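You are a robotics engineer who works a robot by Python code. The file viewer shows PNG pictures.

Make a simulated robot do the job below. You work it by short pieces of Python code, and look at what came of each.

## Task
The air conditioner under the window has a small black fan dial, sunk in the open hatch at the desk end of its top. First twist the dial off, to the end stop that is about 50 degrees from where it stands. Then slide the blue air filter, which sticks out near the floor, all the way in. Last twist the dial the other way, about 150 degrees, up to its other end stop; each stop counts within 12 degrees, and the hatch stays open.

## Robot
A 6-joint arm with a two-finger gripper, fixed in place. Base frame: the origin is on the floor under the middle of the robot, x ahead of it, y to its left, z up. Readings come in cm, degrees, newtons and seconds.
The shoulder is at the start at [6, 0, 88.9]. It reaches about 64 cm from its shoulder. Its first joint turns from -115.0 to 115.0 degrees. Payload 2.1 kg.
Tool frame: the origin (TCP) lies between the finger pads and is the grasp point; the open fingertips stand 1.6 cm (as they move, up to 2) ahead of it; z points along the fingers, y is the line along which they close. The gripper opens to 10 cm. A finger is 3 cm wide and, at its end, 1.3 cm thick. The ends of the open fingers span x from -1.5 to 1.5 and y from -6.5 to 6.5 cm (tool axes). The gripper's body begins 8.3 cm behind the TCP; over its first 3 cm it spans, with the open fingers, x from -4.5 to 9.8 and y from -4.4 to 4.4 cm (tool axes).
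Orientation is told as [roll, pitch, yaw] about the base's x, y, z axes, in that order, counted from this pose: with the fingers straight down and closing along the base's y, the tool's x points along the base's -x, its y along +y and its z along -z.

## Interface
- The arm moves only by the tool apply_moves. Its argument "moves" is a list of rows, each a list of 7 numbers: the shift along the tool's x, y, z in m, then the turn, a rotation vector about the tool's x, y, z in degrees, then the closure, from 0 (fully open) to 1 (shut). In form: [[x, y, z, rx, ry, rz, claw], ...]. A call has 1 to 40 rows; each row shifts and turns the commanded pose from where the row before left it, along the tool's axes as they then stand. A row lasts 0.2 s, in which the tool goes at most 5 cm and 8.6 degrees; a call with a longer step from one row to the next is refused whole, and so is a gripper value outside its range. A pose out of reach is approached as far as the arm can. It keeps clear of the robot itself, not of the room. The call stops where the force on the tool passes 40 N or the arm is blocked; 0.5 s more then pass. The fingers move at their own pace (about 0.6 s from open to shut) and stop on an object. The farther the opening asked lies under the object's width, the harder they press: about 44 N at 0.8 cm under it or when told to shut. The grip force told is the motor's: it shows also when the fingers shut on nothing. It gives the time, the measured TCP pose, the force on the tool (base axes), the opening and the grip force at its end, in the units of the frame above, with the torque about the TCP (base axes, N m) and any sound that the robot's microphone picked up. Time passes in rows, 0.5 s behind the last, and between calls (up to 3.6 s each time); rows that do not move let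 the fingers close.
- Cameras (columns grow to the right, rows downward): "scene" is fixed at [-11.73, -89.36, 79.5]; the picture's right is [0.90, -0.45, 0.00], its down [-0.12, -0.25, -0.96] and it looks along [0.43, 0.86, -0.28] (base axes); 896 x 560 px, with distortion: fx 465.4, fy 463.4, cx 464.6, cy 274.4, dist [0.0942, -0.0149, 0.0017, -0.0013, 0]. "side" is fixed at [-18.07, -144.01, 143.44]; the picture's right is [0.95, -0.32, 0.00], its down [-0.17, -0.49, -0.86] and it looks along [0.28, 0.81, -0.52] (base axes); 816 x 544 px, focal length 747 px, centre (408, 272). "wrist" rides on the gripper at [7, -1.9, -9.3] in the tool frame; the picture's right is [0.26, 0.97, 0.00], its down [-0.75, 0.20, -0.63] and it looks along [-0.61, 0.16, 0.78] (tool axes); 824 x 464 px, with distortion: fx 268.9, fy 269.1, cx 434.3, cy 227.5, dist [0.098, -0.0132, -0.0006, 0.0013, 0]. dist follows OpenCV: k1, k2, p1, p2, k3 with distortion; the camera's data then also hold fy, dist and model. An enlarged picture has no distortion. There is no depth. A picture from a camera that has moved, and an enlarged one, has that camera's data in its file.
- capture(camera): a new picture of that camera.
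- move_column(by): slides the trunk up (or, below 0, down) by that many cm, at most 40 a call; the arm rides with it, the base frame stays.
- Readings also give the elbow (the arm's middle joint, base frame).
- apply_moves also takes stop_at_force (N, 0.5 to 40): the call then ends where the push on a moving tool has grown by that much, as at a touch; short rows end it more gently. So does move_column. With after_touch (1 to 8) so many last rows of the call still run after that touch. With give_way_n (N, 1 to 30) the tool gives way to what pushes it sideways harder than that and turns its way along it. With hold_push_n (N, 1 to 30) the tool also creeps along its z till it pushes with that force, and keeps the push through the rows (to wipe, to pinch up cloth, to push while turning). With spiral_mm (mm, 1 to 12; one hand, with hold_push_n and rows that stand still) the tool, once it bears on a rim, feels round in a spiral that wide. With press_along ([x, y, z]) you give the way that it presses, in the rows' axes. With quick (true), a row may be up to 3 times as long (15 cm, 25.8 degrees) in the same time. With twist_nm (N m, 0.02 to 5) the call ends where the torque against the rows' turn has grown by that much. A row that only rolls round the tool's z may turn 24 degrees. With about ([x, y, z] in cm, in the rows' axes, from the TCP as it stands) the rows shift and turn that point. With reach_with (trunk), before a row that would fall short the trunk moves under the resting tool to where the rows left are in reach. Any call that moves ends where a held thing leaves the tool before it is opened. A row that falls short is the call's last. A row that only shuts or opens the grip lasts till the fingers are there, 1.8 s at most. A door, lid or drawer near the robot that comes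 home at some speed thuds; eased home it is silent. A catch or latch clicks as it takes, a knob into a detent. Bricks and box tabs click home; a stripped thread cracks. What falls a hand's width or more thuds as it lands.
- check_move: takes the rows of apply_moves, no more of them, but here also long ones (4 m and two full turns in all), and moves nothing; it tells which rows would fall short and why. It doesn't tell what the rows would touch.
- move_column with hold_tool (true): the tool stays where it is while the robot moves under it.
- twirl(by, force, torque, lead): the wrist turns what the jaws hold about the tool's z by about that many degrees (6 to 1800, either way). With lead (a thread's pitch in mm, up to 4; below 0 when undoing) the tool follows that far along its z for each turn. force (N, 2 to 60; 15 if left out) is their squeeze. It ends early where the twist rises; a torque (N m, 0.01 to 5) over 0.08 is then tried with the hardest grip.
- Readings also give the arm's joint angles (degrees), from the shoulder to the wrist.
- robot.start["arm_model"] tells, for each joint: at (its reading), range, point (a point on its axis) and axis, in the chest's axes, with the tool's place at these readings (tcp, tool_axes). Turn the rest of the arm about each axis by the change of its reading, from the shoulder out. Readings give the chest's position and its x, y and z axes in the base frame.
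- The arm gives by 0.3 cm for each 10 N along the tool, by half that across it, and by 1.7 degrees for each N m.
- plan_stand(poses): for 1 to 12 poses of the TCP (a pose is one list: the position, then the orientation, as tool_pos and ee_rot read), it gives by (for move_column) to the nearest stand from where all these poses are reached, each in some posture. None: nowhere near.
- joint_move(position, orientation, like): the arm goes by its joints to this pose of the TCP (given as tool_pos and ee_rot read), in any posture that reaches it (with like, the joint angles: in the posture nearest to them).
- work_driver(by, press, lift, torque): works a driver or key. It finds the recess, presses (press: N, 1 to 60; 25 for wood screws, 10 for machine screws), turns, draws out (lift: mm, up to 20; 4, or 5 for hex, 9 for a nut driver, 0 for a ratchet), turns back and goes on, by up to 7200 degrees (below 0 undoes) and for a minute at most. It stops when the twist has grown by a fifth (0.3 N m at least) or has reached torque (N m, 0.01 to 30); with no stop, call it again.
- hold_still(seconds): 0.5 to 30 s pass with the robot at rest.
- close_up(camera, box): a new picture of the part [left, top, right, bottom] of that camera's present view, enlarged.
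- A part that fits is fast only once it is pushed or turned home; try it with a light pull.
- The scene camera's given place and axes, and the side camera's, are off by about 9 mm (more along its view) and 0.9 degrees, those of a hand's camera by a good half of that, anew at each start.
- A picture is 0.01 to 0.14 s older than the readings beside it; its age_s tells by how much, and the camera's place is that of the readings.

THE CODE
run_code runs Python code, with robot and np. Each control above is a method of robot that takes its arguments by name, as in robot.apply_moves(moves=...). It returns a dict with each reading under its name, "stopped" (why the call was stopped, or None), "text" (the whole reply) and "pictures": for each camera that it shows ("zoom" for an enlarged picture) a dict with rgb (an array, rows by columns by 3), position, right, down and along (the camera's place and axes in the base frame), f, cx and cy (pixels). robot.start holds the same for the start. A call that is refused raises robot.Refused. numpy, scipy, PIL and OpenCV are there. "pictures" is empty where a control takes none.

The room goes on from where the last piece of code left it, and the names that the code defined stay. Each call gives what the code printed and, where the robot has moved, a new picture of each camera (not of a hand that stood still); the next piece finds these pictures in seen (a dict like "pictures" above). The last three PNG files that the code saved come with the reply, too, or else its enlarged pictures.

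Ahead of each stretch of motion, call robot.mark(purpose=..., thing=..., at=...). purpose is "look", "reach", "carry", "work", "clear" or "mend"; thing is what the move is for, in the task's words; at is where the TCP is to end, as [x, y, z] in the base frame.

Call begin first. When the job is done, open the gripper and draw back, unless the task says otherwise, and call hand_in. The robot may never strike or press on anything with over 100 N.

Request:
begin()

```text
The code runs in /workdir/runs/start0.
time: 0.0
tool_pos: [20.96, -31.42, 90.21]
ee_rot: [0.0, 0.1, 0.0]
force: [-0.2, 0.0, 0.0]
torque: [-0.02, 0.01, -0.01]
gripper_width: 9.99
grasp_force: 0.1
joint angles: [64.5, 39.5, 0.0, 34.9, 0.0, 105.7, -64.5]
elbow: [13.08, -14.71, 103.68]
trunk travel left (down, up): [-52.4, 46.6]
chest position: [0.01, 0.07, 88.88]
chest axes: [[1.0, 0.0, 0.0], [0.0, 1.0, 0.0], [0.0, 0.0, 1.0]]
at 0 s; pictures: scene, wrist, side
```

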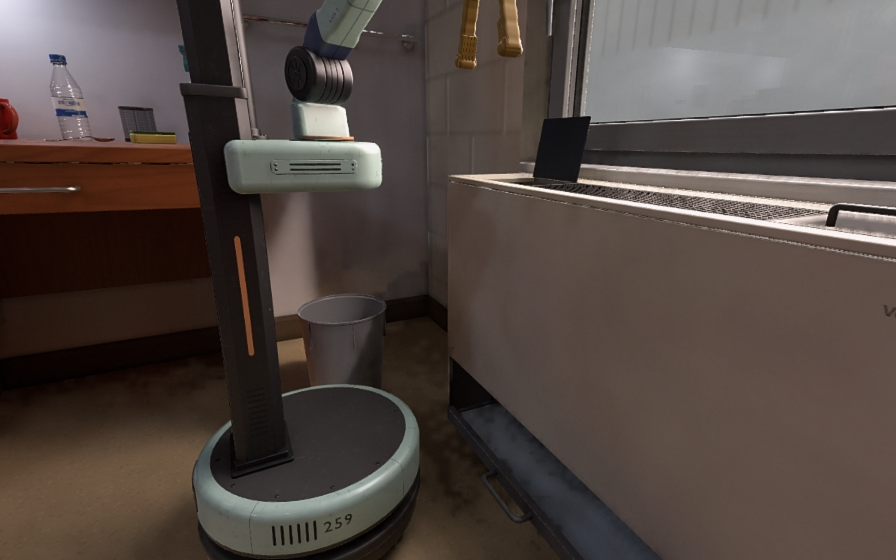

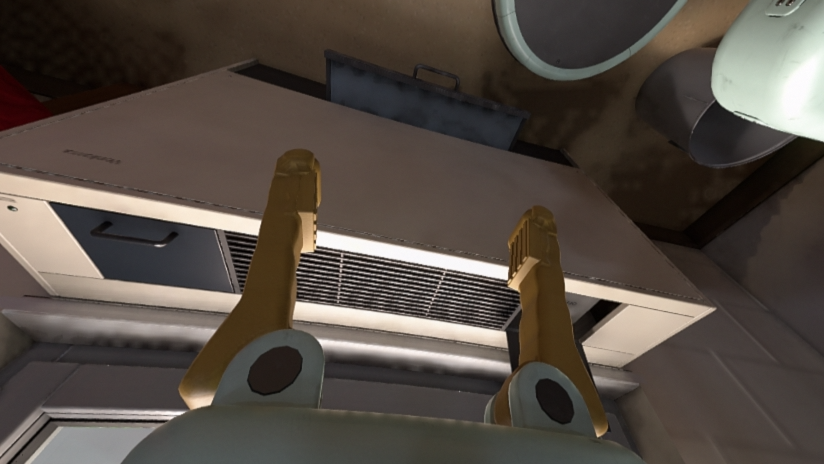

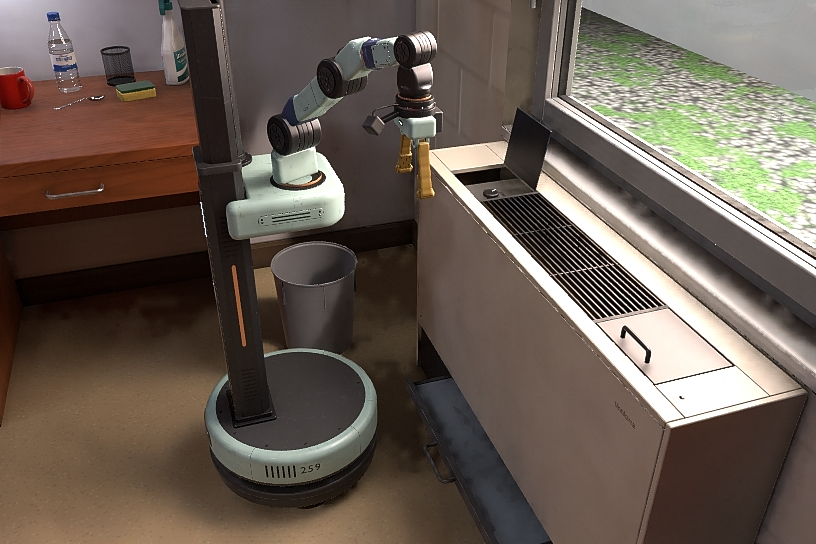

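```python
import numpy as np, cv2
from PIL import Image
print(robot.start.keys())
print(robot.start['arm_model'])
for k,p in robot.start['pictures'].items():
    print(k,{a:b for a,b in p.items() if a!='rgb'})
z1=robot.close_up(camera='side',box=[430,120,566,230])
print(z1['text'])
print({a:b for a,b in z1['pictures']['zoom'].items() if a!='rgb'})
z2=robot.close_up(camera='side',box=[370,350,600,544])
z3=robot.close_up(camera='scene',box=[420,370,680,560])
```

```text
dict_keys(['stopped', 'text', 'time', 'tool_pos', 'ee_rot', 'force', 'torque', 'gripper_width', 'grasp_force', 'joint angles', 'elbow', 'trunk travel left (down, up)', 'chest position', 'chest axes', 'pictures', 'arm_model'])
{'at': [64.49, 39.48, 0.0, 34.86, 0.0, 105.66, -64.48], 'range': [[-112.0, 112.0], [-18.0, 155.0], [0.0, 0.0], [2.0, 147.0], [-164.0, 164.0], [-115.0, 115.0], [-172.0, 172.0]], 'point': [[6.0, 0.0, -10.0], [6.0, 0.0, 0.0], [7.8, -3.76, 5.06], [12.98, -14.62, 14.95], [15.31, -19.5, 19.58], [20.99, -31.41, 23.28], [20.99, -31.41, 16.28]], 'axis': [[0.0, 0.0, -1.0], [0.9025, 0.4307, 0.0], [0.0, 0.0, 0.0], [0.9025, 0.4307, 0.0], [0.4147, -0.869, 0.27], [0.9025, 0.4307, -0.0001], [0.0, -0.0001, -1.0]], 'slides': [False, False, False, False, False, False, False], 'tcp': [20.99, -31.41, 1.28], 'tool_axes': [[-1.0, 0.0001, 0.0], [0.0001, 1.0, -0.0001], [0.0, -0.0001, -1.0]]}
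scene {'position': array([-11.73, -89.36,  79.5 ]), 'right': array([ 0.8952, -0.4456,  0.    ]), 'down': array([-0.1234, -0.2478, -0.9609]), 'along': array([ 0.4282,  0.8602, -0.2768]), 'f': 465.4, 'cx': 464.6, 'cy': 274.4, 'fy': 463.4, 'dist': array([ 0.0942, -0.0149,  0.0017, -0.0013,  0.    ]), 'model': 'radial', 'age_s': 0.018}
wrist {'position': array([ 13.95, -33.3 ,  99.49]), 'right': array([-2.569e-01,  9.664e-01,  9.000e-04]), 'down': array([0.7513, 0.1991, 0.6292]), 'along': array([ 0.6079,  0.1624, -0.7773]), 'f': 268.9, 'cx': 434.3, 'cy': 227.5, 'fy': 269.1, 'dist': array([ 0.098 , -0.0132, -0.0006,  0.0013,  0.    ]), 'model': 'radial', 'age_s': 0.035}
side {'position': array([ -18.07, -144.01,  143.44]), 'right': array([ 0.9468, -0.3218,  0.    ]), 'down': array([-0.1665, -0.4898, -0.8558]), 'along': array([ 0.2754,  0.8102, -0.5174]), 'f': 747.3, 'cx': 408.0, 'cy': 272.0, 'age_s': 0.026}
4.95 times; it has an f, cx and cy of its own
{'position': array([ -18.07, -144.01,  143.44]), 'right': array([ 0.9468, -0.3218,  0.    ]), 'down': array([-0.1665, -0.4898, -0.8558]), 'along': array([ 0.2754,  0.8102, -0.5174]), 'f': 3695.8, 'cx': -37.1, 'cy': 751.7, 'age_s': 0.026}
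at 0 s; pictures: 002_zoom.png, 003_zoom.png, 004_zoom.png
```

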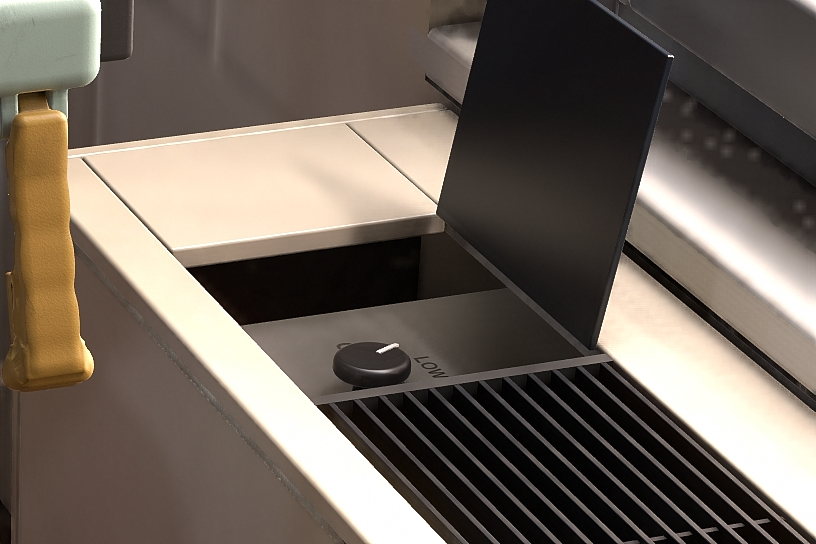

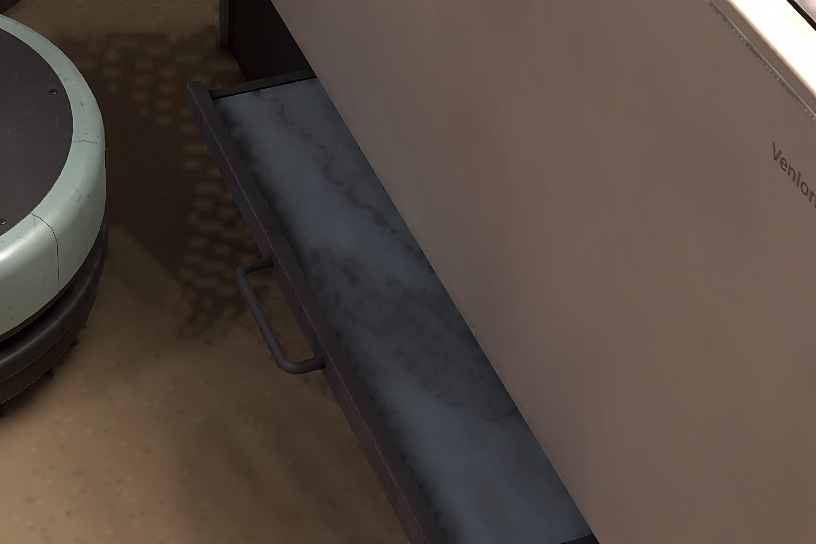

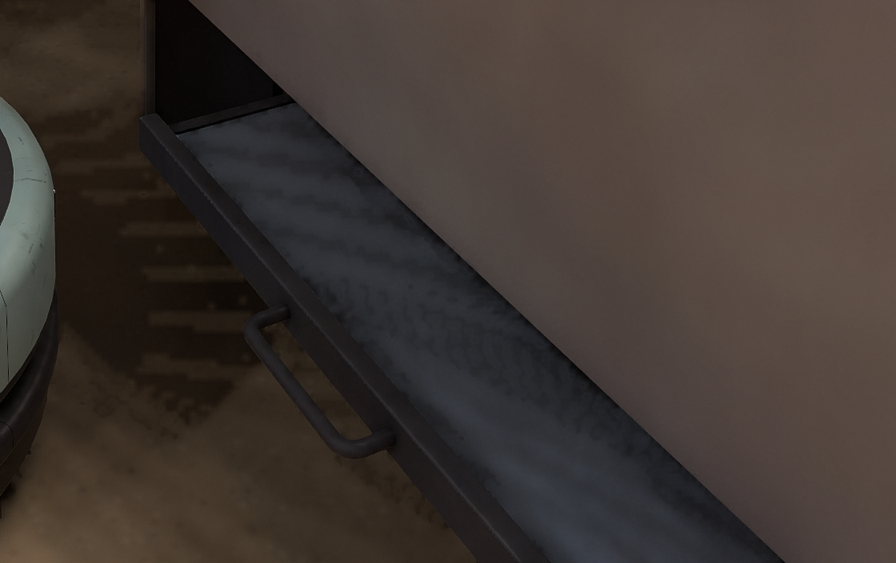

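```python
def ray(p,u,v):
    fy=p.get('fy',p['f'])
    if 'dist' in p and p['dist'] is not None:
        K=np.array([[p['f'],0,p['cx']],[0,fy,p['cy']],[0,0,1.]])
        x,y=cv2.undistortPointsIter(np.array([[[u,v]]],float),K,np.array(p['dist'],float),None,None,(3,100,1e-9))[0,0]
    else:
        x=(u-p['cx'])/p['f']; y=(v-p['cy'])/fy
    d=x*np.array(p['right'])+y*np.array(p['down'])+np.array(p['along'])
    return np.array(p['position'],float),d/np.linalg.norm(d)
def tri(*rs):
    A=np.zeros((3,3));b=np.zeros(3)
    for o,d in rs:
        M=np.eye(3)-np.outer(d,d);A+=M;b+=M@o
    X=np.linalg.solve(A,b)
    return X.round(2),[round(float(np.linalg.norm(np.cross(X-o,d))),2) for o,d in rs]
def onz(r,z,ax=2):
    o,d=r; return (o+d*(z-o[ax])/d[ax]).round(2)
def proj(p,X):
    X=np.array(X,float)-p['position']
    x=X@p['right']/(X@p['along']);y=X@p['down']/(X@p['along'])
    if 'dist' in p:
        k1,k2,p1,p2,k3=p['dist'];r2=x*x+y*y;s=1+k1*r2+k2*r2*r2+k3*r2**3
        x,y=x*s+2*p1*x*y+p2*(r2+2*x*x),y*s+p1*(r2+2*y*y)+2*p2*x*y
    return np.array([p['f']*x+p['cx'],p.get('fy',p['f'])*y+p['cy']])
S=robot.start['pictures']
Z1,Z2,Z3=[z['pictures']['zoom'] for z in (z1,z2,z3)]
Z4=robot.close_up(camera='wrist',box=[300,20,560,166])['pictures']['zoom']
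Z5=robot.close_up(camera='wrist',box=[480,250,740,396])['pictures']['zoom']
Z6=robot.close_up(camera='scene',box=[440,100,640,225])['pictures']['zoom']
```

```text
at 0 s; pictures: 005_zoom.png, 006_zoom.png, 007_zoom.png
```

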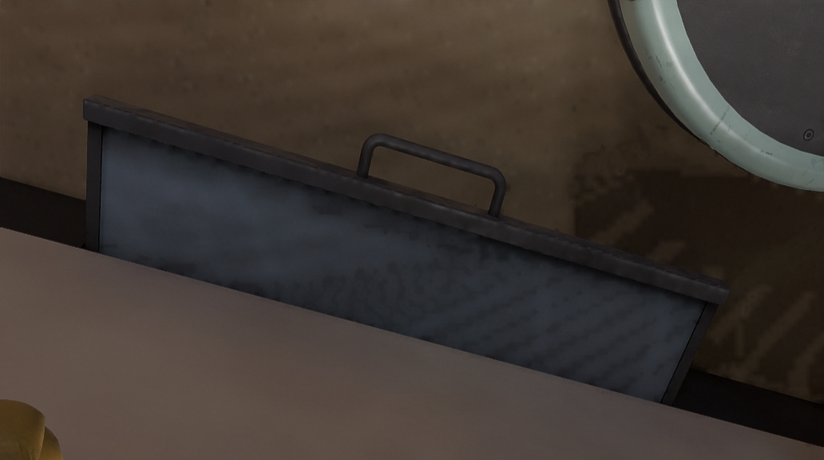

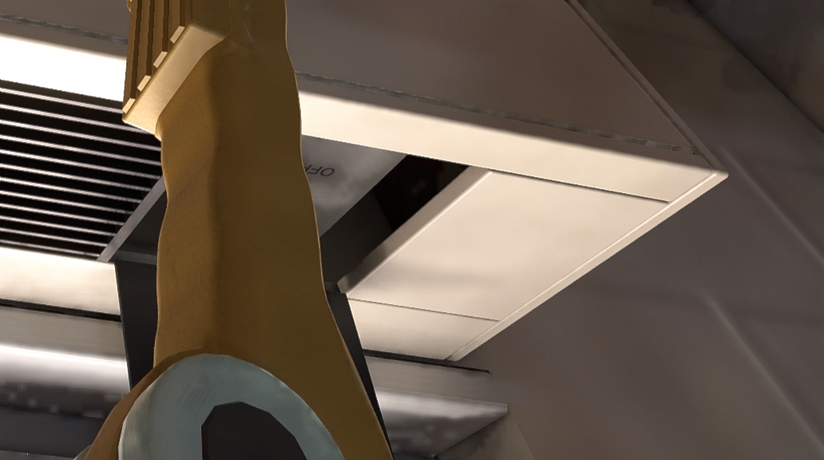

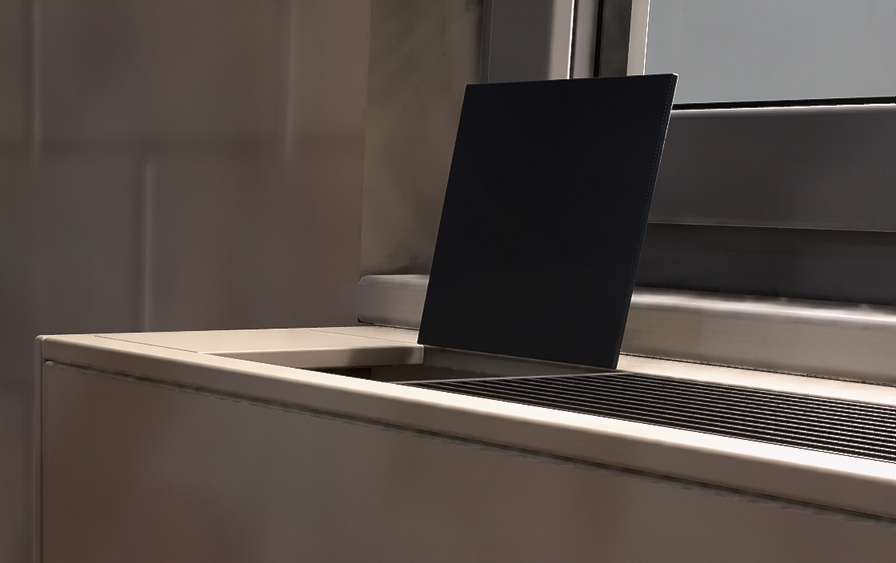

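```python
print('handle far root',tri(ray(Z2,272,262),ray(Z3,288,312),ray(Z4,494,215)))
print('handle near root',tri(ray(Z2,325,362),ray(Z3,392,439),ray(Z4,362,176)))
print('handle far corner',tri(ray(Z2,241,273),ray(Z3,252,326),ray(Z4,499,175)))
print('handle near corner',tri(ray(Z2,286,367),ray(Z3,345,449),ray(Z4,374,139)))
print('filter far corner top',tri(ray(Z2,188,82),ray(Z3,140,116),ray(Z4,729,289)))
print('hatch far front',tri(ray(Z1,171,251),ray(Z5,491,171),ray(Z6,200,352)))
print('hatch far back',tri(ray(Z1,438,215),ray(Z5,346,293),ray(Z6,420,345)))
print('hatch near back',tri(ray(Z1,597,351),ray(Z5,112,262),ray(Z6,616,370)))
print('panel far front',tri(ray(Z1,83,157),ray(Z5,669,202),ray(Z6,95,336)))
print('lid top near',tri(ray(Z1,671,57),ray(Z6,676,74)))
print('AC corner far',tri(ray(Z5,727,176),ray(Z6,37,337)))
for z in (64,65,66,67,68,69,70): print(z,onz(ray(Z1,372,357),z))
for n in ('scene','side'):
    print(n,proj(S[n],[20.96,-31.42-5.6,90.21-1.6]),proj(S[n],[20.96,-31.42+5.6,90.21-1.6]))
Z7=robot.close_up(camera='side',box=[455,170,527,218])['pictures']['zoom']
```

```text
handle far root (array([ 29.87, -22.33,  16.6 ]), [0.6, 1.16, 0.63])
handle near root (array([ 29.95, -34.08,  16.4 ]), [0.64, 1.14, 0.57])
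handle far corner (array([ 26.8 , -22.96,  17.  ]), [0.6, 1.1, 0.54])
handle near corner (array([ 26.89, -33.71,  16.61]), [0.49, 1.06, 0.63])
filter far corner top (array([29.62, -0.5 , 19.03]), [0.77, 1.48, 0.83])
hatch far front (array([44.28,  9.98, 70.78]), [0.93, 0.81, 1.17])
hatch far back (array([58.47, 10.2 , 70.59]), [1.05, 0.85, 1.15])
hatch near back (array([58.75, -6.33, 70.56]), [1.0, 0.69, 1.13])
panel far front (array([44.32, 22.43, 70.73]), [1.04, 1.04, 1.31])
lid top near (array([62.93, -3.46, 84.21]), [0.59, 0.59])
AC corner far (array([40.01, 21.61, 70.88]), [1.1, 1.1])
64 [56.15 10.19 64.  ]
65 [55.21  8.24 65.  ]
66 [54.28  6.3  66.  ]
67 [53.34  4.36 67.  ]
68 [52.41  2.42 68.  ]
69 [51.47  0.48 69.  ]
70 [50.54 -1.46 70.  ]
scene [514.29352859  59.49092139] [471.28127609  71.50924048]
side [422.99469855 200.84273231] [402.01642245 175.23532542]
at 0 s; pictures: 008_zoom.png
```

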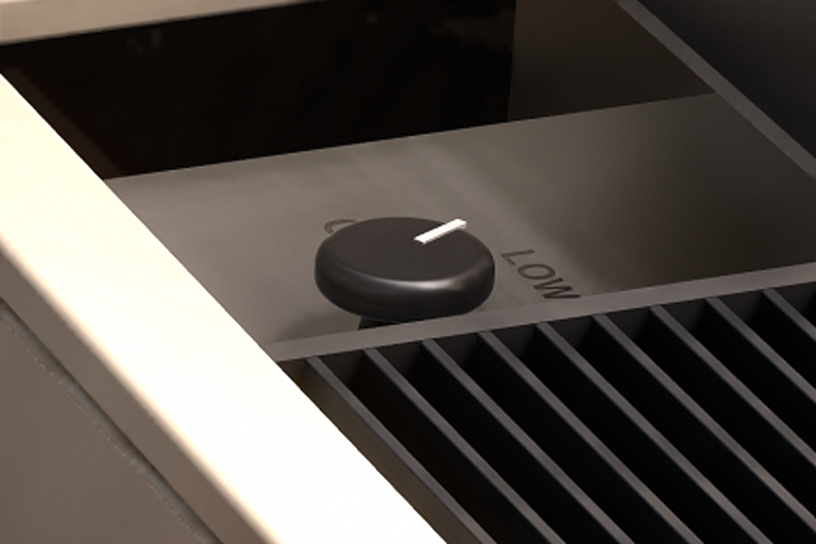

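```python
from scipy.spatial.transform import Rotation as Rot, Slerp
R0=np.diag([-1.,1,-1])
def Rm(rpy): return Rot.from_euler('xyz',rpy,degrees=True).as_matrix()@R0
def rpy(R): return Rot.from_matrix(R@R0).as_euler('xyz',degrees=True)
def rows_from(poses,p0,Ra):
    rows=[];p=np.array(p0,float);R=Ra
    for q,Q,c in poses:
        rows.append([*(R.T@(np.array(q)-p)/100),*Rot.from_matrix(R.T@Q).as_rotvec(degrees=True),float(c)])
        p=np.array(q,float);R=Q
    return [[float(a) for a in r] for r in rows]
def line(p0,Ra,p1,Rb,c0,c1,n,ease=True):
    sl=Slerp([0,1],Rot.from_matrix([Ra,Rb]));out=[]
    for i in range(1,n+1):
        t=i/n; s=(0.5-0.5*np.cos(np.pi*t))*0.7+0.3*t if ease else t
        s=min(s,1)
        out.append((np.array(p0)*(1-s)+np.array(p1)*s,sl(s).as_matrix(),c0+(c1-c0)*s))
    return out
last=robot.start
def cur(): return np.array(last['tool_pos'],float),Rm(last['ee_rot'])
for nm,uv in dict(ff=(171,251),fb=(438,215),nb=(597,351),nf=(312,399)).items(): print(nm,onz(ray(Z1,*uv),70.7))
print('pointer',onz(ray(Z7,418,240),69),onz(ray(Z7,464,222),69),onz(ray(Z7,404,251),69),onz(ray(Z7,315,268),68.5),onz(ray(Z7,495,268),68.5))
print('O of OFF',tri(ray(Z7,340,226),ray(Z5,327,171)))
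p,R=cur()
for pit in (0,-5,-8,-10,-12):
    r=robot.check_move(moves=rows_from([([51.3,1.5,68.3],Rm([0,pit,0]),0.3)],p,R))
    print(pit,r['text'])
print(robot.plan_stand(poses=[[51.3,1.5,68.3,0,0,0]])['text'])
print(robot.plan_stand(poses=[[51.3,1.5,68.3,0,-10,0]])['text'])
```

```text
ff [45.58 11.53 70.7 ]
fb [59.88 11.41 70.7 ]
nb [60.03 -5.58 70.7 ]
nf [45.49 -6.03 70.7 ]
pointer [51.96  0.9  69.  ] [53.23  1.4  69.  ] [51.47  0.51 69.  ] [49.85  1.31 68.5 ] [53.38  0.12 68.5 ]
O of OFF (array([52.08,  5.63, 66.61]), [0.64, 0.64])
0 would fall short: row 1 (row 1: the arm is stretched; short by 5.0 cm and 0.0 degrees; no clear posture reaches the last pose from here; it does with the tool turned by [21.0, -21.0, 0.0] degrees about the base axes; with reach_with the robot looks for a place from which the rows are in reach)
-5 would fall short: row 1 (row 1: the arm is stretched; short by 1.4 cm and 0.0 degrees; no clear posture reaches the last pose from here; it does with the tool turned by [0.0, -15.0, 0.0] degrees about the base axes; with reach_with the robot looks for a place from which the rows are in reach)
-8 every row is in reach
-10 every row is in reach
-12 every row is in reach
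by: None
by: None
at 0 s; pictures: scene, wrist, side
```

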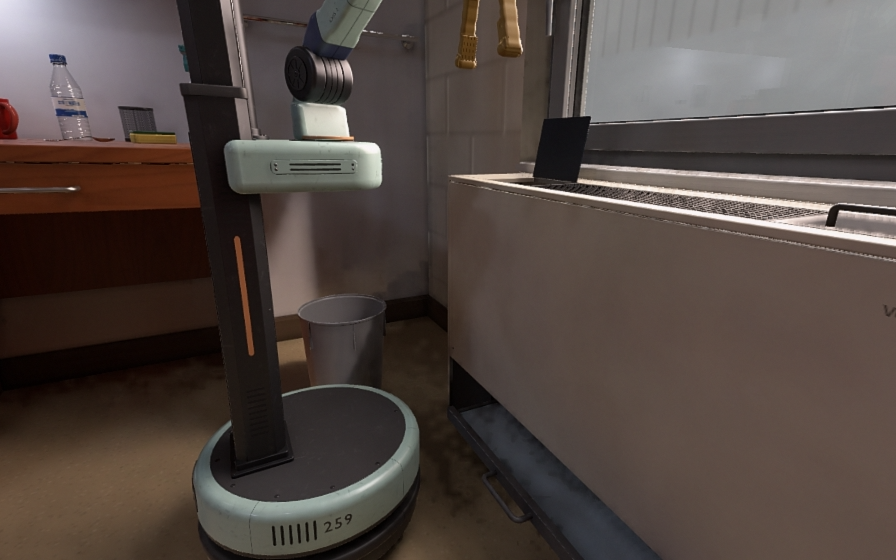

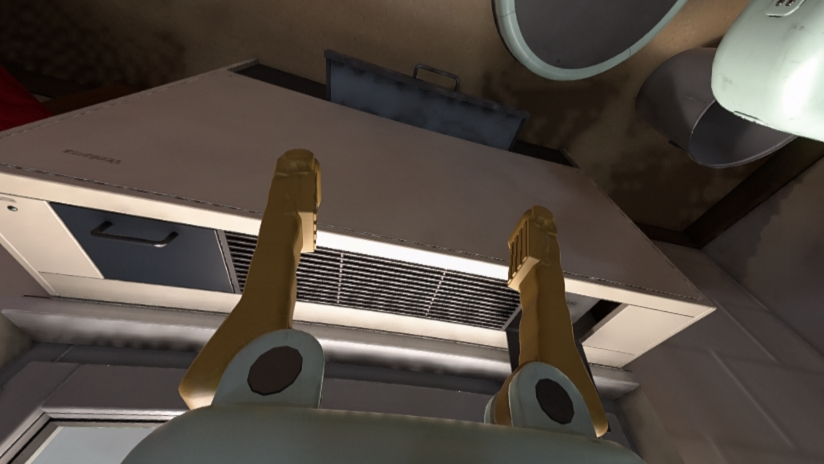

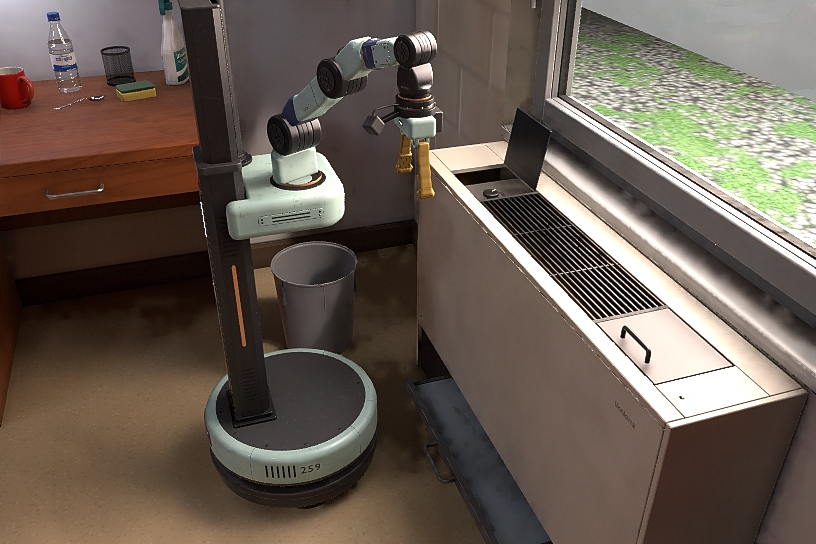

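```python
def Rt(tilt,psi): return Rot.from_euler('y',-tilt,degrees=True).as_matrix()@Rot.from_euler('z',psi,degrees=True).as_matrix()@R0
def go(poses,**kw):
    global last
    p,R=cur()
    rows=rows_from(poses,p,R)
    last=robot.apply_moves(moves=rows,**kw)
    print(last['text'])
    return last
def chk(poses):
    p,R=cur(); t=robot.check_move(moves=rows_from(poses,p,R))['text']; print(t); return 'every row is in reach' in t
p,R=cur()
tgt=[48.9,-0.7,77.0]
P=line(p,R,tgt,Rt(8,-25),0,0.35,16)
if chk(P):
    robot.mark(purpose='reach',thing='fan dial',at=tgt)
    go(P)
```

```text
every row is in reach
time: 3.9
tool_pos: [48.94, -0.68, 77.08]
ee_rot: [3.3, -7.1, -25.2]
force: [-0.6, -0.3, -0.6]
torque: [0.01, -0.01, -0.01]
gripper_width: 6.4
grasp_force: 0.1
joint angles: [0.9, 55.2, 0.0, 43.5, 0.1, 73.5, 24.0]
elbow: [25.7, -0.29, 99.14]
joints allow a turn about the tool's z of: [140.0, -190.0]
trunk travel left (down, up): [-52.4, 46.6]
chest position: [0.01, 0.07, 88.88]
chest axes: [[1.0, 0.0, 0.0], [0.0, 1.0, -0.0001], [0.0, 0.0001, 1.0]]
at 4 s; pictures: scene, wrist, side
```

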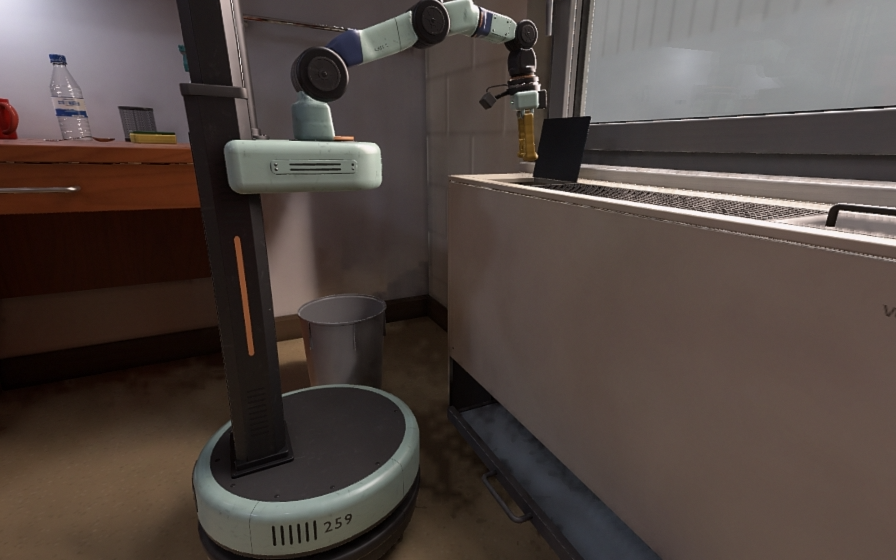

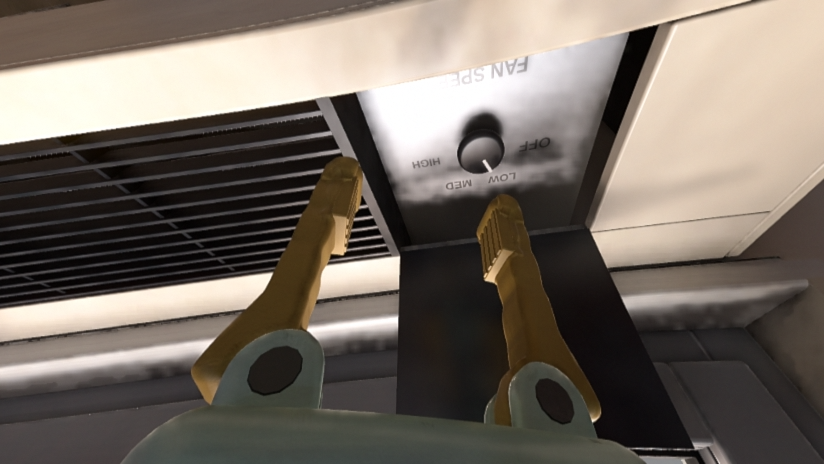

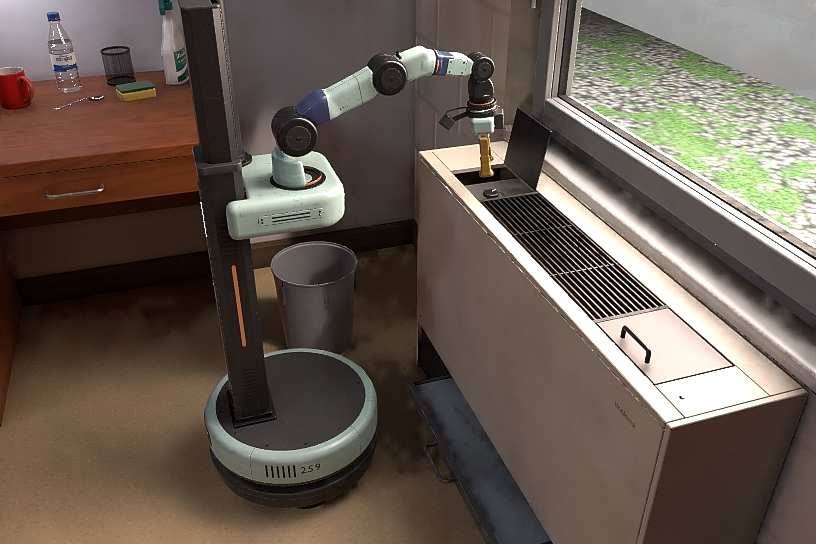

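```python
W1=seen['wrist']; pose1=cur()
A1=robot.close_up(camera='wrist',box=[400,105,570,201])['pictures']['zoom']
A2=robot.close_up(camera='side',box=[430,125,566,216])['pictures']['zoom']
A3=robot.close_up(camera='scene',box=[460,100,610,194])['pictures']['zoom']
```

```text
at 4 s; pictures: 020_zoom.png, 021_zoom.png, 022_zoom.png
```

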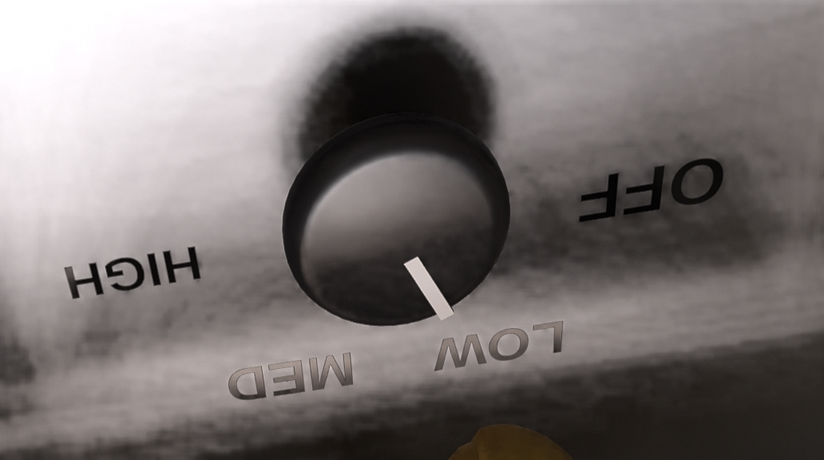

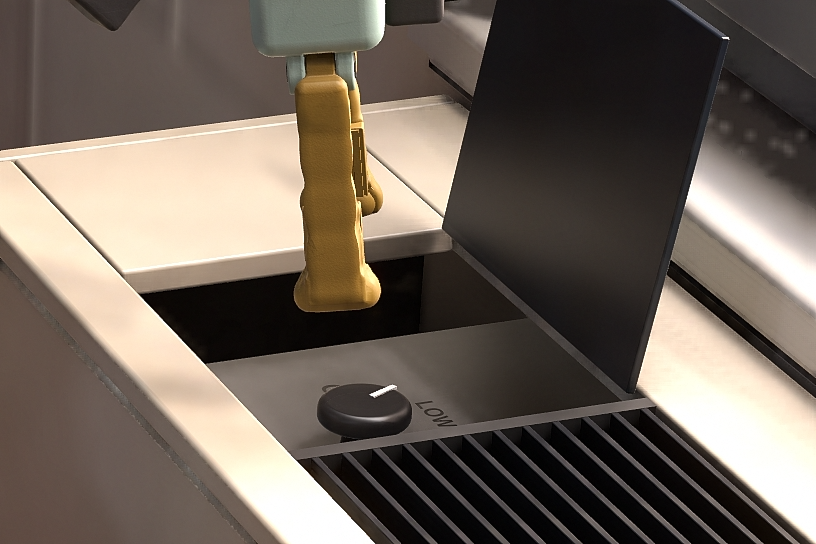

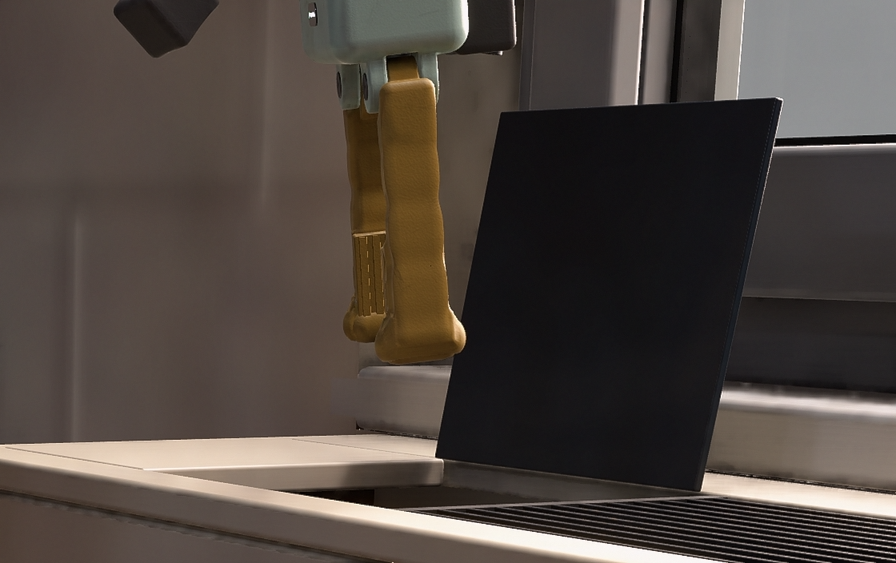

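```python
A4=robot.close_up(camera='wrist',box=[280,140,560,298])['pictures']['zoom']
A5=robot.close_up(camera='wrist',box=[290,0,790,282])['pictures']['zoom']
```

```text
at 4 s; pictures: 023_zoom.png, 024_zoom.png
```

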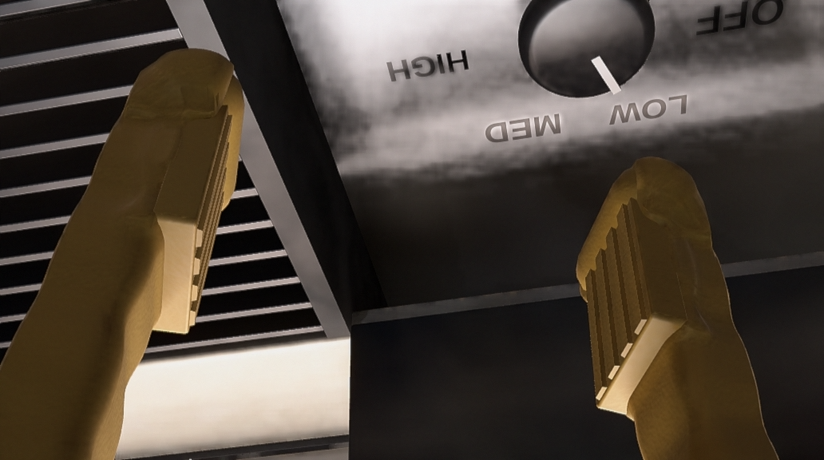

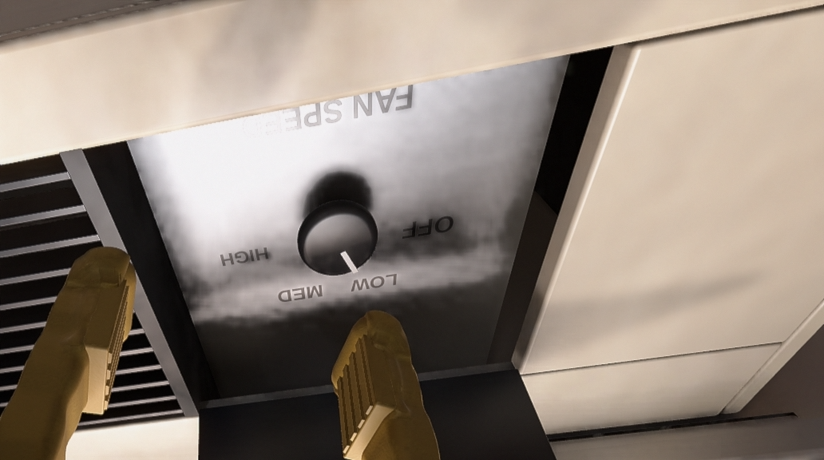

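```python
from scipy.optimize import least_squares
pose0=(np.array(robot.start['tool_pos'],float),Rm(robot.start['ee_rot']))
def corr(p,e):
    C=np.array([p['right'],p['down'],p['along']]).T
    C2=C@Rot.from_rotvec(e[3:],degrees=True).as_matrix()
    q=dict(p);q['position']=np.array(p['position'])+C@e[:3];q['right'],q['down'],q['along']=C2.T
    return q
obs={
'ff':[('side',Z1,171,251),('wrist',Z5,491,171),('scene',Z6,200,352),('wrist',A5,636,44),('side',A2,123,274),('scene',A3,143,469)],
'seam':[('side',Z1,346,123),('wrist',Z5,500,321),('wrist',A5,783,343),('scene',Z6,310,328)],
'pff':[('side',Z1,83,157),('wrist',Z5,669,202),('scene',Z6,95,336)],
'gb':[('side',A2,656,406),('wrist',A5,186,417),('wrist',Z5,98,260)],
'pin':[('wrist',A1,410,261),('side',Z7,419,238)],
'pout':[('wrist',A1,447,318),('side',Z7,463,220)],
'OFF':[('wrist',A1,697,181),('side',Z7,342,226),('wrist',Z5,327,171)],
'LOW':[('wrist',A1,507,345),('side',Z7,535,270)],
'hfr':[('side',Z2,272,262),('scene',Z3,288,312),('wrist',Z4,494,215)],
'hnr':[('side',Z2,325,362),('scene',Z3,392,439),('wrist',Z4,362,176)],
'hfc':[('side',Z2,241,273),('scene',Z3,252,326),('wrist',Z4,499,175)],
'hnc':[('side',Z2,286,367),('scene',Z3,345,449),('wrist',Z4,374,139)],
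'ffc':[('side',Z2,188,82),('scene',Z3,140,116),('wrist',Z4,729,289)],
'lid':[('side',Z1,671,57),('scene',Z6,676,74)],
'h2a':[('side',S['side'],624,327),('scene',S['scene'],836,207),('wrist',S['wrist'],161,244)],
}
# points in the tool frame: (camera, picture, pose, sign x, sign y, u, v)
pads=[('wrist',A4,pose1,1,-1,196,222),('wrist',A4,pose1,-1,-1,188,333),('wrist',A4,pose1,1,1,651,315),('wrist',A4,pose1,-1,1,597,407),('scene',A3,pose1,1,1,353,234)]
tips=[('side',A2,pose1,[0,-3.9,1.5],337,298),('scene',A3,pose1,[0,-3.9,1.9],420,361)]
cams=['scene','side','wrist']
def solve():
    names=list(obs)
    x0=np.concatenate([np.zeros(18),[1.0,3.3,-2.0]]+[tri(*[ray(p,u,v) for c,p,u,v in obs[n]])[0] for n in names])
    def res(x,show=False):
        E={c:x[6*i:6*i+6] for i,c in enumerate(cams)}
        r=[E['scene']/[.5,.5,.9,.55,.55,.55],E['side']/[.5,.5,.9,.55,.55,.55],E['wrist']/[.3,.3,.5,.3,.3,.3],(x[18:21]-[1,3.3,-2])/[.5,.15,1]]
        def one(c,p,X,u,v,s,n):
            q=corr(p,E[c]); d=(np.array(X)-q['position'])@q['along']
            e=(proj(q,X)-[u,v])/p['f']*d
            if show: print(n,c,e.round(2))
            return e/np.hypot(s,1.5*d/p['f'])
        for i,n in enumerate(names):
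            for c,p,u,v in obs[n]: r.append(one(c,p,x[21+3*i:24+3*i],u,v,0.07,n))
        for c,p,ps,sx,sy,u,v in pads: r.append(one(c,p,ps[0]+ps[1]@(x[18:21]*[sx,sy,1]),u,v,0.04,'pad'))
        for c,p,ps,t,u,v in tips: r.append(one(c,p,ps[0]+ps[1]@np.array(t),u,v,0.2,'tip'))
        return np.concatenate(r)
    s=least_squares(res,x0)
    print('cost',s.cost,len(s.fun))
    cov=np.linalg.inv(s.jac.T@s.jac); sd=np.sqrt(np.diag(cov))
    E={c:s.x[6*i:6*i+6] for i,c in enumerate(cams)}
    for c in cams: print(c,E[c].round(2))
    print('pad',s.x[18:21].round(2))
    PT={n:s.x[21+3*i:24+3*i] for i,n in enumerate(names)}
    for i,n in enumerate(names): print(n,PT[n].round(2),sd[21+3*i:24+3*i].round(2))
    return E,PT,lambda:res(s.x,True)
E,PT,show=solve(); _=show()
```

```text
cost 11.888366550356343 125
scene [ 0.24  0.07  0.35 -0.15  0.61 -0.16]
side [-0.17  0.12 -0.35 -0.13 -0.03 -0.01]
wrist [ 0.6  -0.1  -0.95 -0.41  0.11  0.17]
pad [ 1.02  3.12 -2.11]
ff [45.52 11.95 70.01] [0.1  0.15 0.17]
seam [60.48 24.56 70.08] [0.21 0.31 0.22]
pff [45.58 24.66 70.  ] [0.21 0.38 0.22]
gb [60.4  -6.17 69.91] [0.13 0.1  0.17]
pin [52.98  3.42 67.24] [0.12 0.09 0.18]
pout [54.27  4.01 67.21] [0.12 0.1  0.18]
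OFF [53.77  8.81 65.01] [0.13 0.13 0.19]
LOW [56.81  5.51 65.  ] [0.13 0.11 0.19]
hfr [ 30.51 -21.63  15.28] [0.25 0.26 0.42]
hnr [ 30.48 -33.67  15.25] [0.25 0.24 0.42]
hfc [ 27.37 -22.31  15.76] [0.25 0.26 0.42]
hnc [ 27.39 -33.29  15.48] [0.25 0.24 0.42]
ffc [30.48  0.93 17.34] [0.25 0.34 0.43]
lid [62.42 -5.06 84.08] [0.23 0.3  0.18]
h2a [ 47.33 -60.97  72.05] [0.25 0.19 0.23]
ff side [ 0.01 -0.  ]
ff wrist [-0.03 -0.01]
ff scene [-0.07  0.01]
ff wrist [-0.    0.02]
ff side [-0.04 -0.02]
ff scene [0.05 0.  ]
seam side [ 0.03 -0.03]
seam wrist [-0.05 -0.  ]
seam wrist [ 0.01 -0.02]
seam scene [-0.04 -0.01]
pff side [-0.01  0.03]
pff wrist [-0.01  0.05]
pff scene [-0.02  0.  ]
gb side [-0.01 -0.01]
gb wrist [ 0.02 -0.03]
gb wrist [-0.05  0.03]
pin wrist [0.   0.01]
pin side [-0.01  0.01]
pout wrist [-0. -0.]
pout side [ 0. -0.]
OFF wrist [-0.02 -0.04]
OFF side [0.04 0.02]
OFF wrist [0.09 0.07]
LOW wrist [-0.   -0.02]
LOW side [ 0.01 -0.01]
hfr side [ 0.03 -0.01]
hfr scene [-0.01  0.01]
hfr wrist [-0.   -0.01]
hnr side [-0.05  0.08]
hnr scene [ 0.03 -0.04]
hnr wrist [0.02 0.01]
hfc side [-0.04 -0.12]
hfc scene [-0.05  0.08]
hfc wrist [-0.09  0.09]
hnc side [ 0.08 -0.01]
hnc scene [-0.03 -0.  ]
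hnc wrist [ 0.01 -0.03]
ffc side [-0.04  0.08]
ffc scene [ 0.12 -0.05]
ffc wrist [ 0.1  -0.06]
lid side [-0.02 -0.01]
lid scene [0.02 0.01]
h2a side [-0.01  0.11]
h2a scene [-0.02 -0.02]
h2a wrist [-0.01  0.05]
pad wrist [0.   0.01]
pad wrist [-0.01  0.01]
pad wrist [ 0.01 -0.02]
pad wrist [ 0.01 -0.01]
pad scene [0.01 0.  ]
tip side [-0.09  0.04]
tip scene [-0.   -0.06]
at 4 s; pictures: none, as the robot has not moved
```

```python
def toolray(p,ps,u,v,c='wrist'):
    o,d=ray(corr(p,E[c]),u,v); return ps[1].T@(o-ps[0]),ps[1].T@d
for n,uv,x in [('L pad low',(229,108),1.02),('R pad low',(634,200),1.02),('R pad low -x',(586,276),-1.02),('L rib top',(203,232),0.85),('L rib low',(232,117),0.85),('R rib top',(641,321),0.85),('R rib low',(624,205),0.85)]:
    print(n,onz(toolray(A4,pose1,*uv),x,0))
for n,uv,y in [('far pad low',(358,316),3.1),('far tip',(362,343),3.6),('near tip',(420,363),-4.3),('near tip',(420,363),-3.6)]:
    print(n,onz(toolray(A3,pose1,*uv,c='scene'),y,1))
a1=corr(A1,E['wrist']); z7=corr(Z7,E['side'])
sil1=[(283,230),(290,190),(320,146),(360,121),(405,113),(450,120),(490,150),(510,205),(500,255),(470,295),(425,319),(380,326),(330,313),(295,277)]
sil2=[(315,268),(322,243),(360,222),(404,217),(485,240),(495,270),(480,301),(445,317),(404,321),(360,315),(328,298)]
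def dial_res(x):
    cx,cy,zc,r,h,f=x
    out=[]
    for p,sl in((a1,sil1),(z7,sil2)):
        for uv in sl:
            o,d=ray(p,*uv); t0=(np.array([cx,cy,zc])-o)@d
            X=o+np.outer(t0+np.linspace(-3,3,1201),d)
            q=np.c_[np.hypot(X[:,0]-cx,X[:,1]-cy)-(r-f),abs(X[:,2]-zc)-(h-f)]
            out.append((np.linalg.norm(np.maximum(q,0),axis=1)+np.minimum(q.max(1),0)-f).min())
    return np.array(out)
s=least_squares(dial_res,[52.55,3.22,66.55,1.85,.6,.4]);print(s.x.round(2),s.fun.round(2))
D=s.x[:3]
for t in (9,10,10.5,11,11.5,12,13):
    R=Rt(t,-25); q=D-R[:,2]*1.0
    print(t,q.round(2),end=' ');chk([(q,R,0.4)])
A6=robot.close_up(camera='scene',box=[505,130,555,168])['pictures']['zoom']
```

```text
L pad low [ 1.02 -3.32  0.76]
R pad low [1.02 3.41 0.73]
R pad low -x [-1.02  3.38  1.05]
L rib top [ 0.85 -3.04 -2.05]
L rib low [ 0.85 -3.26  0.8 ]
R rib top [ 0.85  3.03 -2.1 ]
R rib low [0.85 3.31 0.78]
far pad low [1.08 3.1  0.87]
far tip [0.93 3.6  1.94]
near tip [ 0.07 -4.3   1.98]
near tip [-0.05 -3.6   2.06]
[52.63  3.27 66.64  1.88  0.4   0.22] [-0.    0.    0.02  0.02 -0.    0.01  0.   -0.01 -0.01  0.02 -0.   -0.
 -0.01 -0.02 -0.   -0.03 -0.02  0.    0.05  0.02 -0.04 -0.02  0.    0.02
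 -0.  ]
9 [52.47  3.27 67.63] would fall short: row 1 (row 1: the arm is stretched; short by 2.2 cm and 0.0 degrees; no clear posture reaches the last pose from here; it does with the tool turned by [5.0, -14.0, 1.0] degrees about the base axes; with reach_with the robot looks for a place from which the rows are in reach)
10 [52.46  3.27 67.62] would fall short: row 1 (row 1: the arm is stretched; short by 1.0 cm and 0.0 degrees; no clear posture reaches the last pose from here; it does with the tool turned by [5.0, -14.0, 1.0] degrees about the base axes; with reach_with the robot looks for a place from which the rows are in reach)
10.5 [52.45  3.27 67.62] every row is in reach
11 [52.44  3.27 67.62] every row is in reach
11.5 [52.43  3.27 67.62] every row is in reach
12 [52.42  3.27 67.62] every row is in reach
13 [52.4   3.27 67.61] every row is in reach
at 4 s; pictures: scene, wrist, side, 032_zoom.png
```

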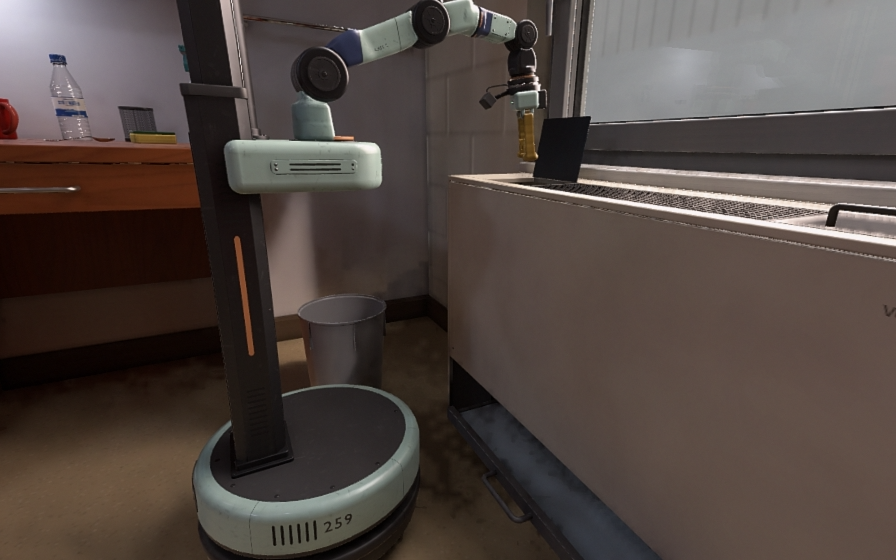

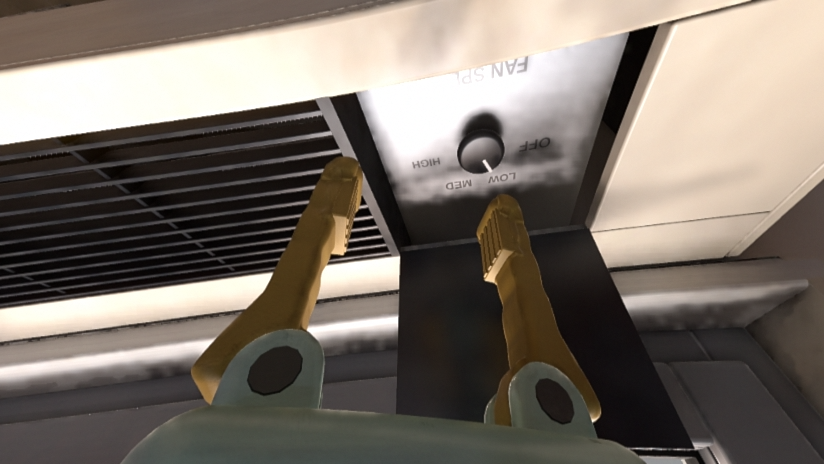

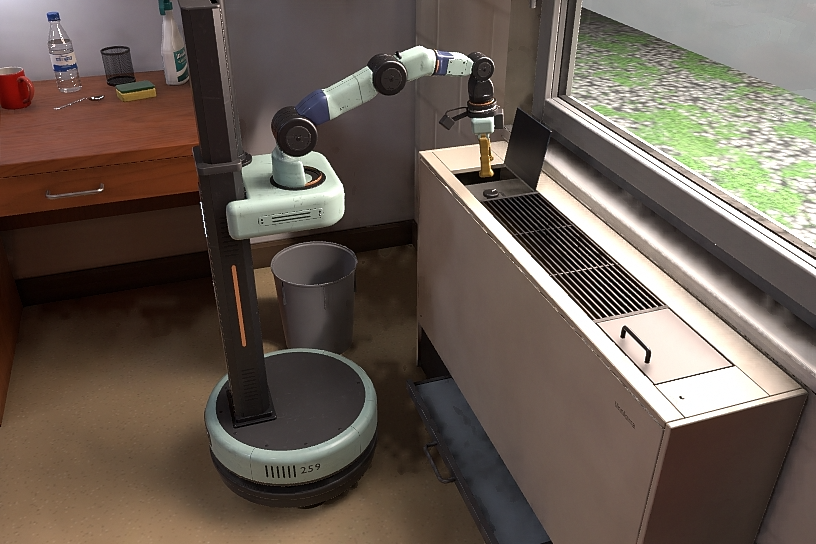

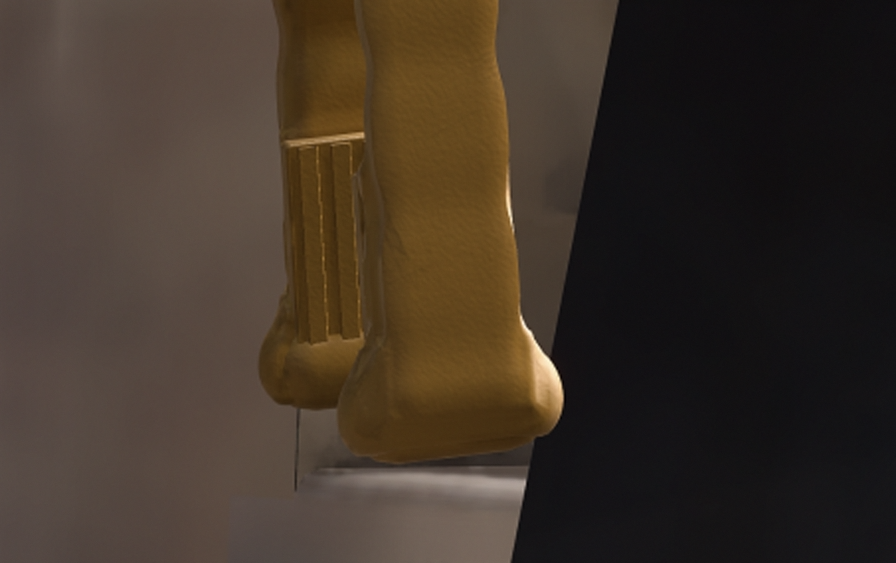

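```python
def Rg(psi,tilt=11.2): return Rot.from_euler('z',4,degrees=True).as_matrix()@Rt(tilt,psi)
def bez(pts,Ra,Rb,c0,c1,n,rs=(0,1),cs=(0,1)):
    from math import comb
    pts=np.array(pts,float);m=len(pts)-1
    u=np.linspace(0,1,400);C=sum(comb(m,k)*(u**k*(1-u)**(m-k))[:,None]*pts[k] for k in range(m+1))
    L=np.r_[0,np.cumsum(np.linalg.norm(np.diff(C,axis=0),axis=1))];L/=L[-1]
    sl=Slerp([0,1],Rot.from_matrix([Ra,Rb]));out=[]
    for i in range(1,n+1):
        t=i/n;s=min(1,(0.5-0.5*np.cos(np.pi*t))*0.7+0.3*t)
        a=np.clip((s-rs[0])/(rs[1]-rs[0]),0,1);b=np.clip((s-cs[0])/(cs[1]-cs[0]),0,1)
        out.append((np.array([np.interp(s,L,C[:,k]) for k in range(3)]),sl(a).as_matrix(),c0+(c1-c0)*b))
    return out
p,R=cur();Ra=Rg(-27)
pre=D-Ra[:,2]*3.3
P=bez([p,D-Ra[:,2]*8,pre],R,Ra,0.35,0.43,8,rs=(0,0.7))
if chk(P):
    robot.mark(purpose='reach',thing='fan dial',at=list(D-Ra[:,2]*1.0))
    go(P)
    pose2=cur()
    B1=robot.close_up(camera='wrist',box=[300,120,580,278])['pictures']['zoom']
    B2=robot.close_up(camera='side',box=[430,125,566,216])['pictures']['zoom']
```

```text
every row is in reach
time: 6.0
tool_pos: [52.09, 3.15, 69.81]
ee_rot: [5.1, -10.1, -23.4]
force: [0.0, 0.3, 0.0]
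torque: [-0.02, -0.01, -0.03]
gripper_width: 5.71
grasp_force: 0.1
joint angles: [-4.0, 70.0, 0.0, 34.4, 0.0, 64.3, 26.9]
elbow: [27.6, 1.67, 93.38]
joints allow a turn about the tool's z of: [140.0, -200.0]
trunk travel left (down, up): [-52.4, 46.6]
chest position: [0.01, 0.08, 88.88]
chest axes: [[1.0, 0.0, 0.0], [0.0, 1.0, -0.0001], [0.0, 0.0001, 1.0]]
at 6 s; pictures: scene, wrist, side, 036_zoom.png, 037_zoom.png
```

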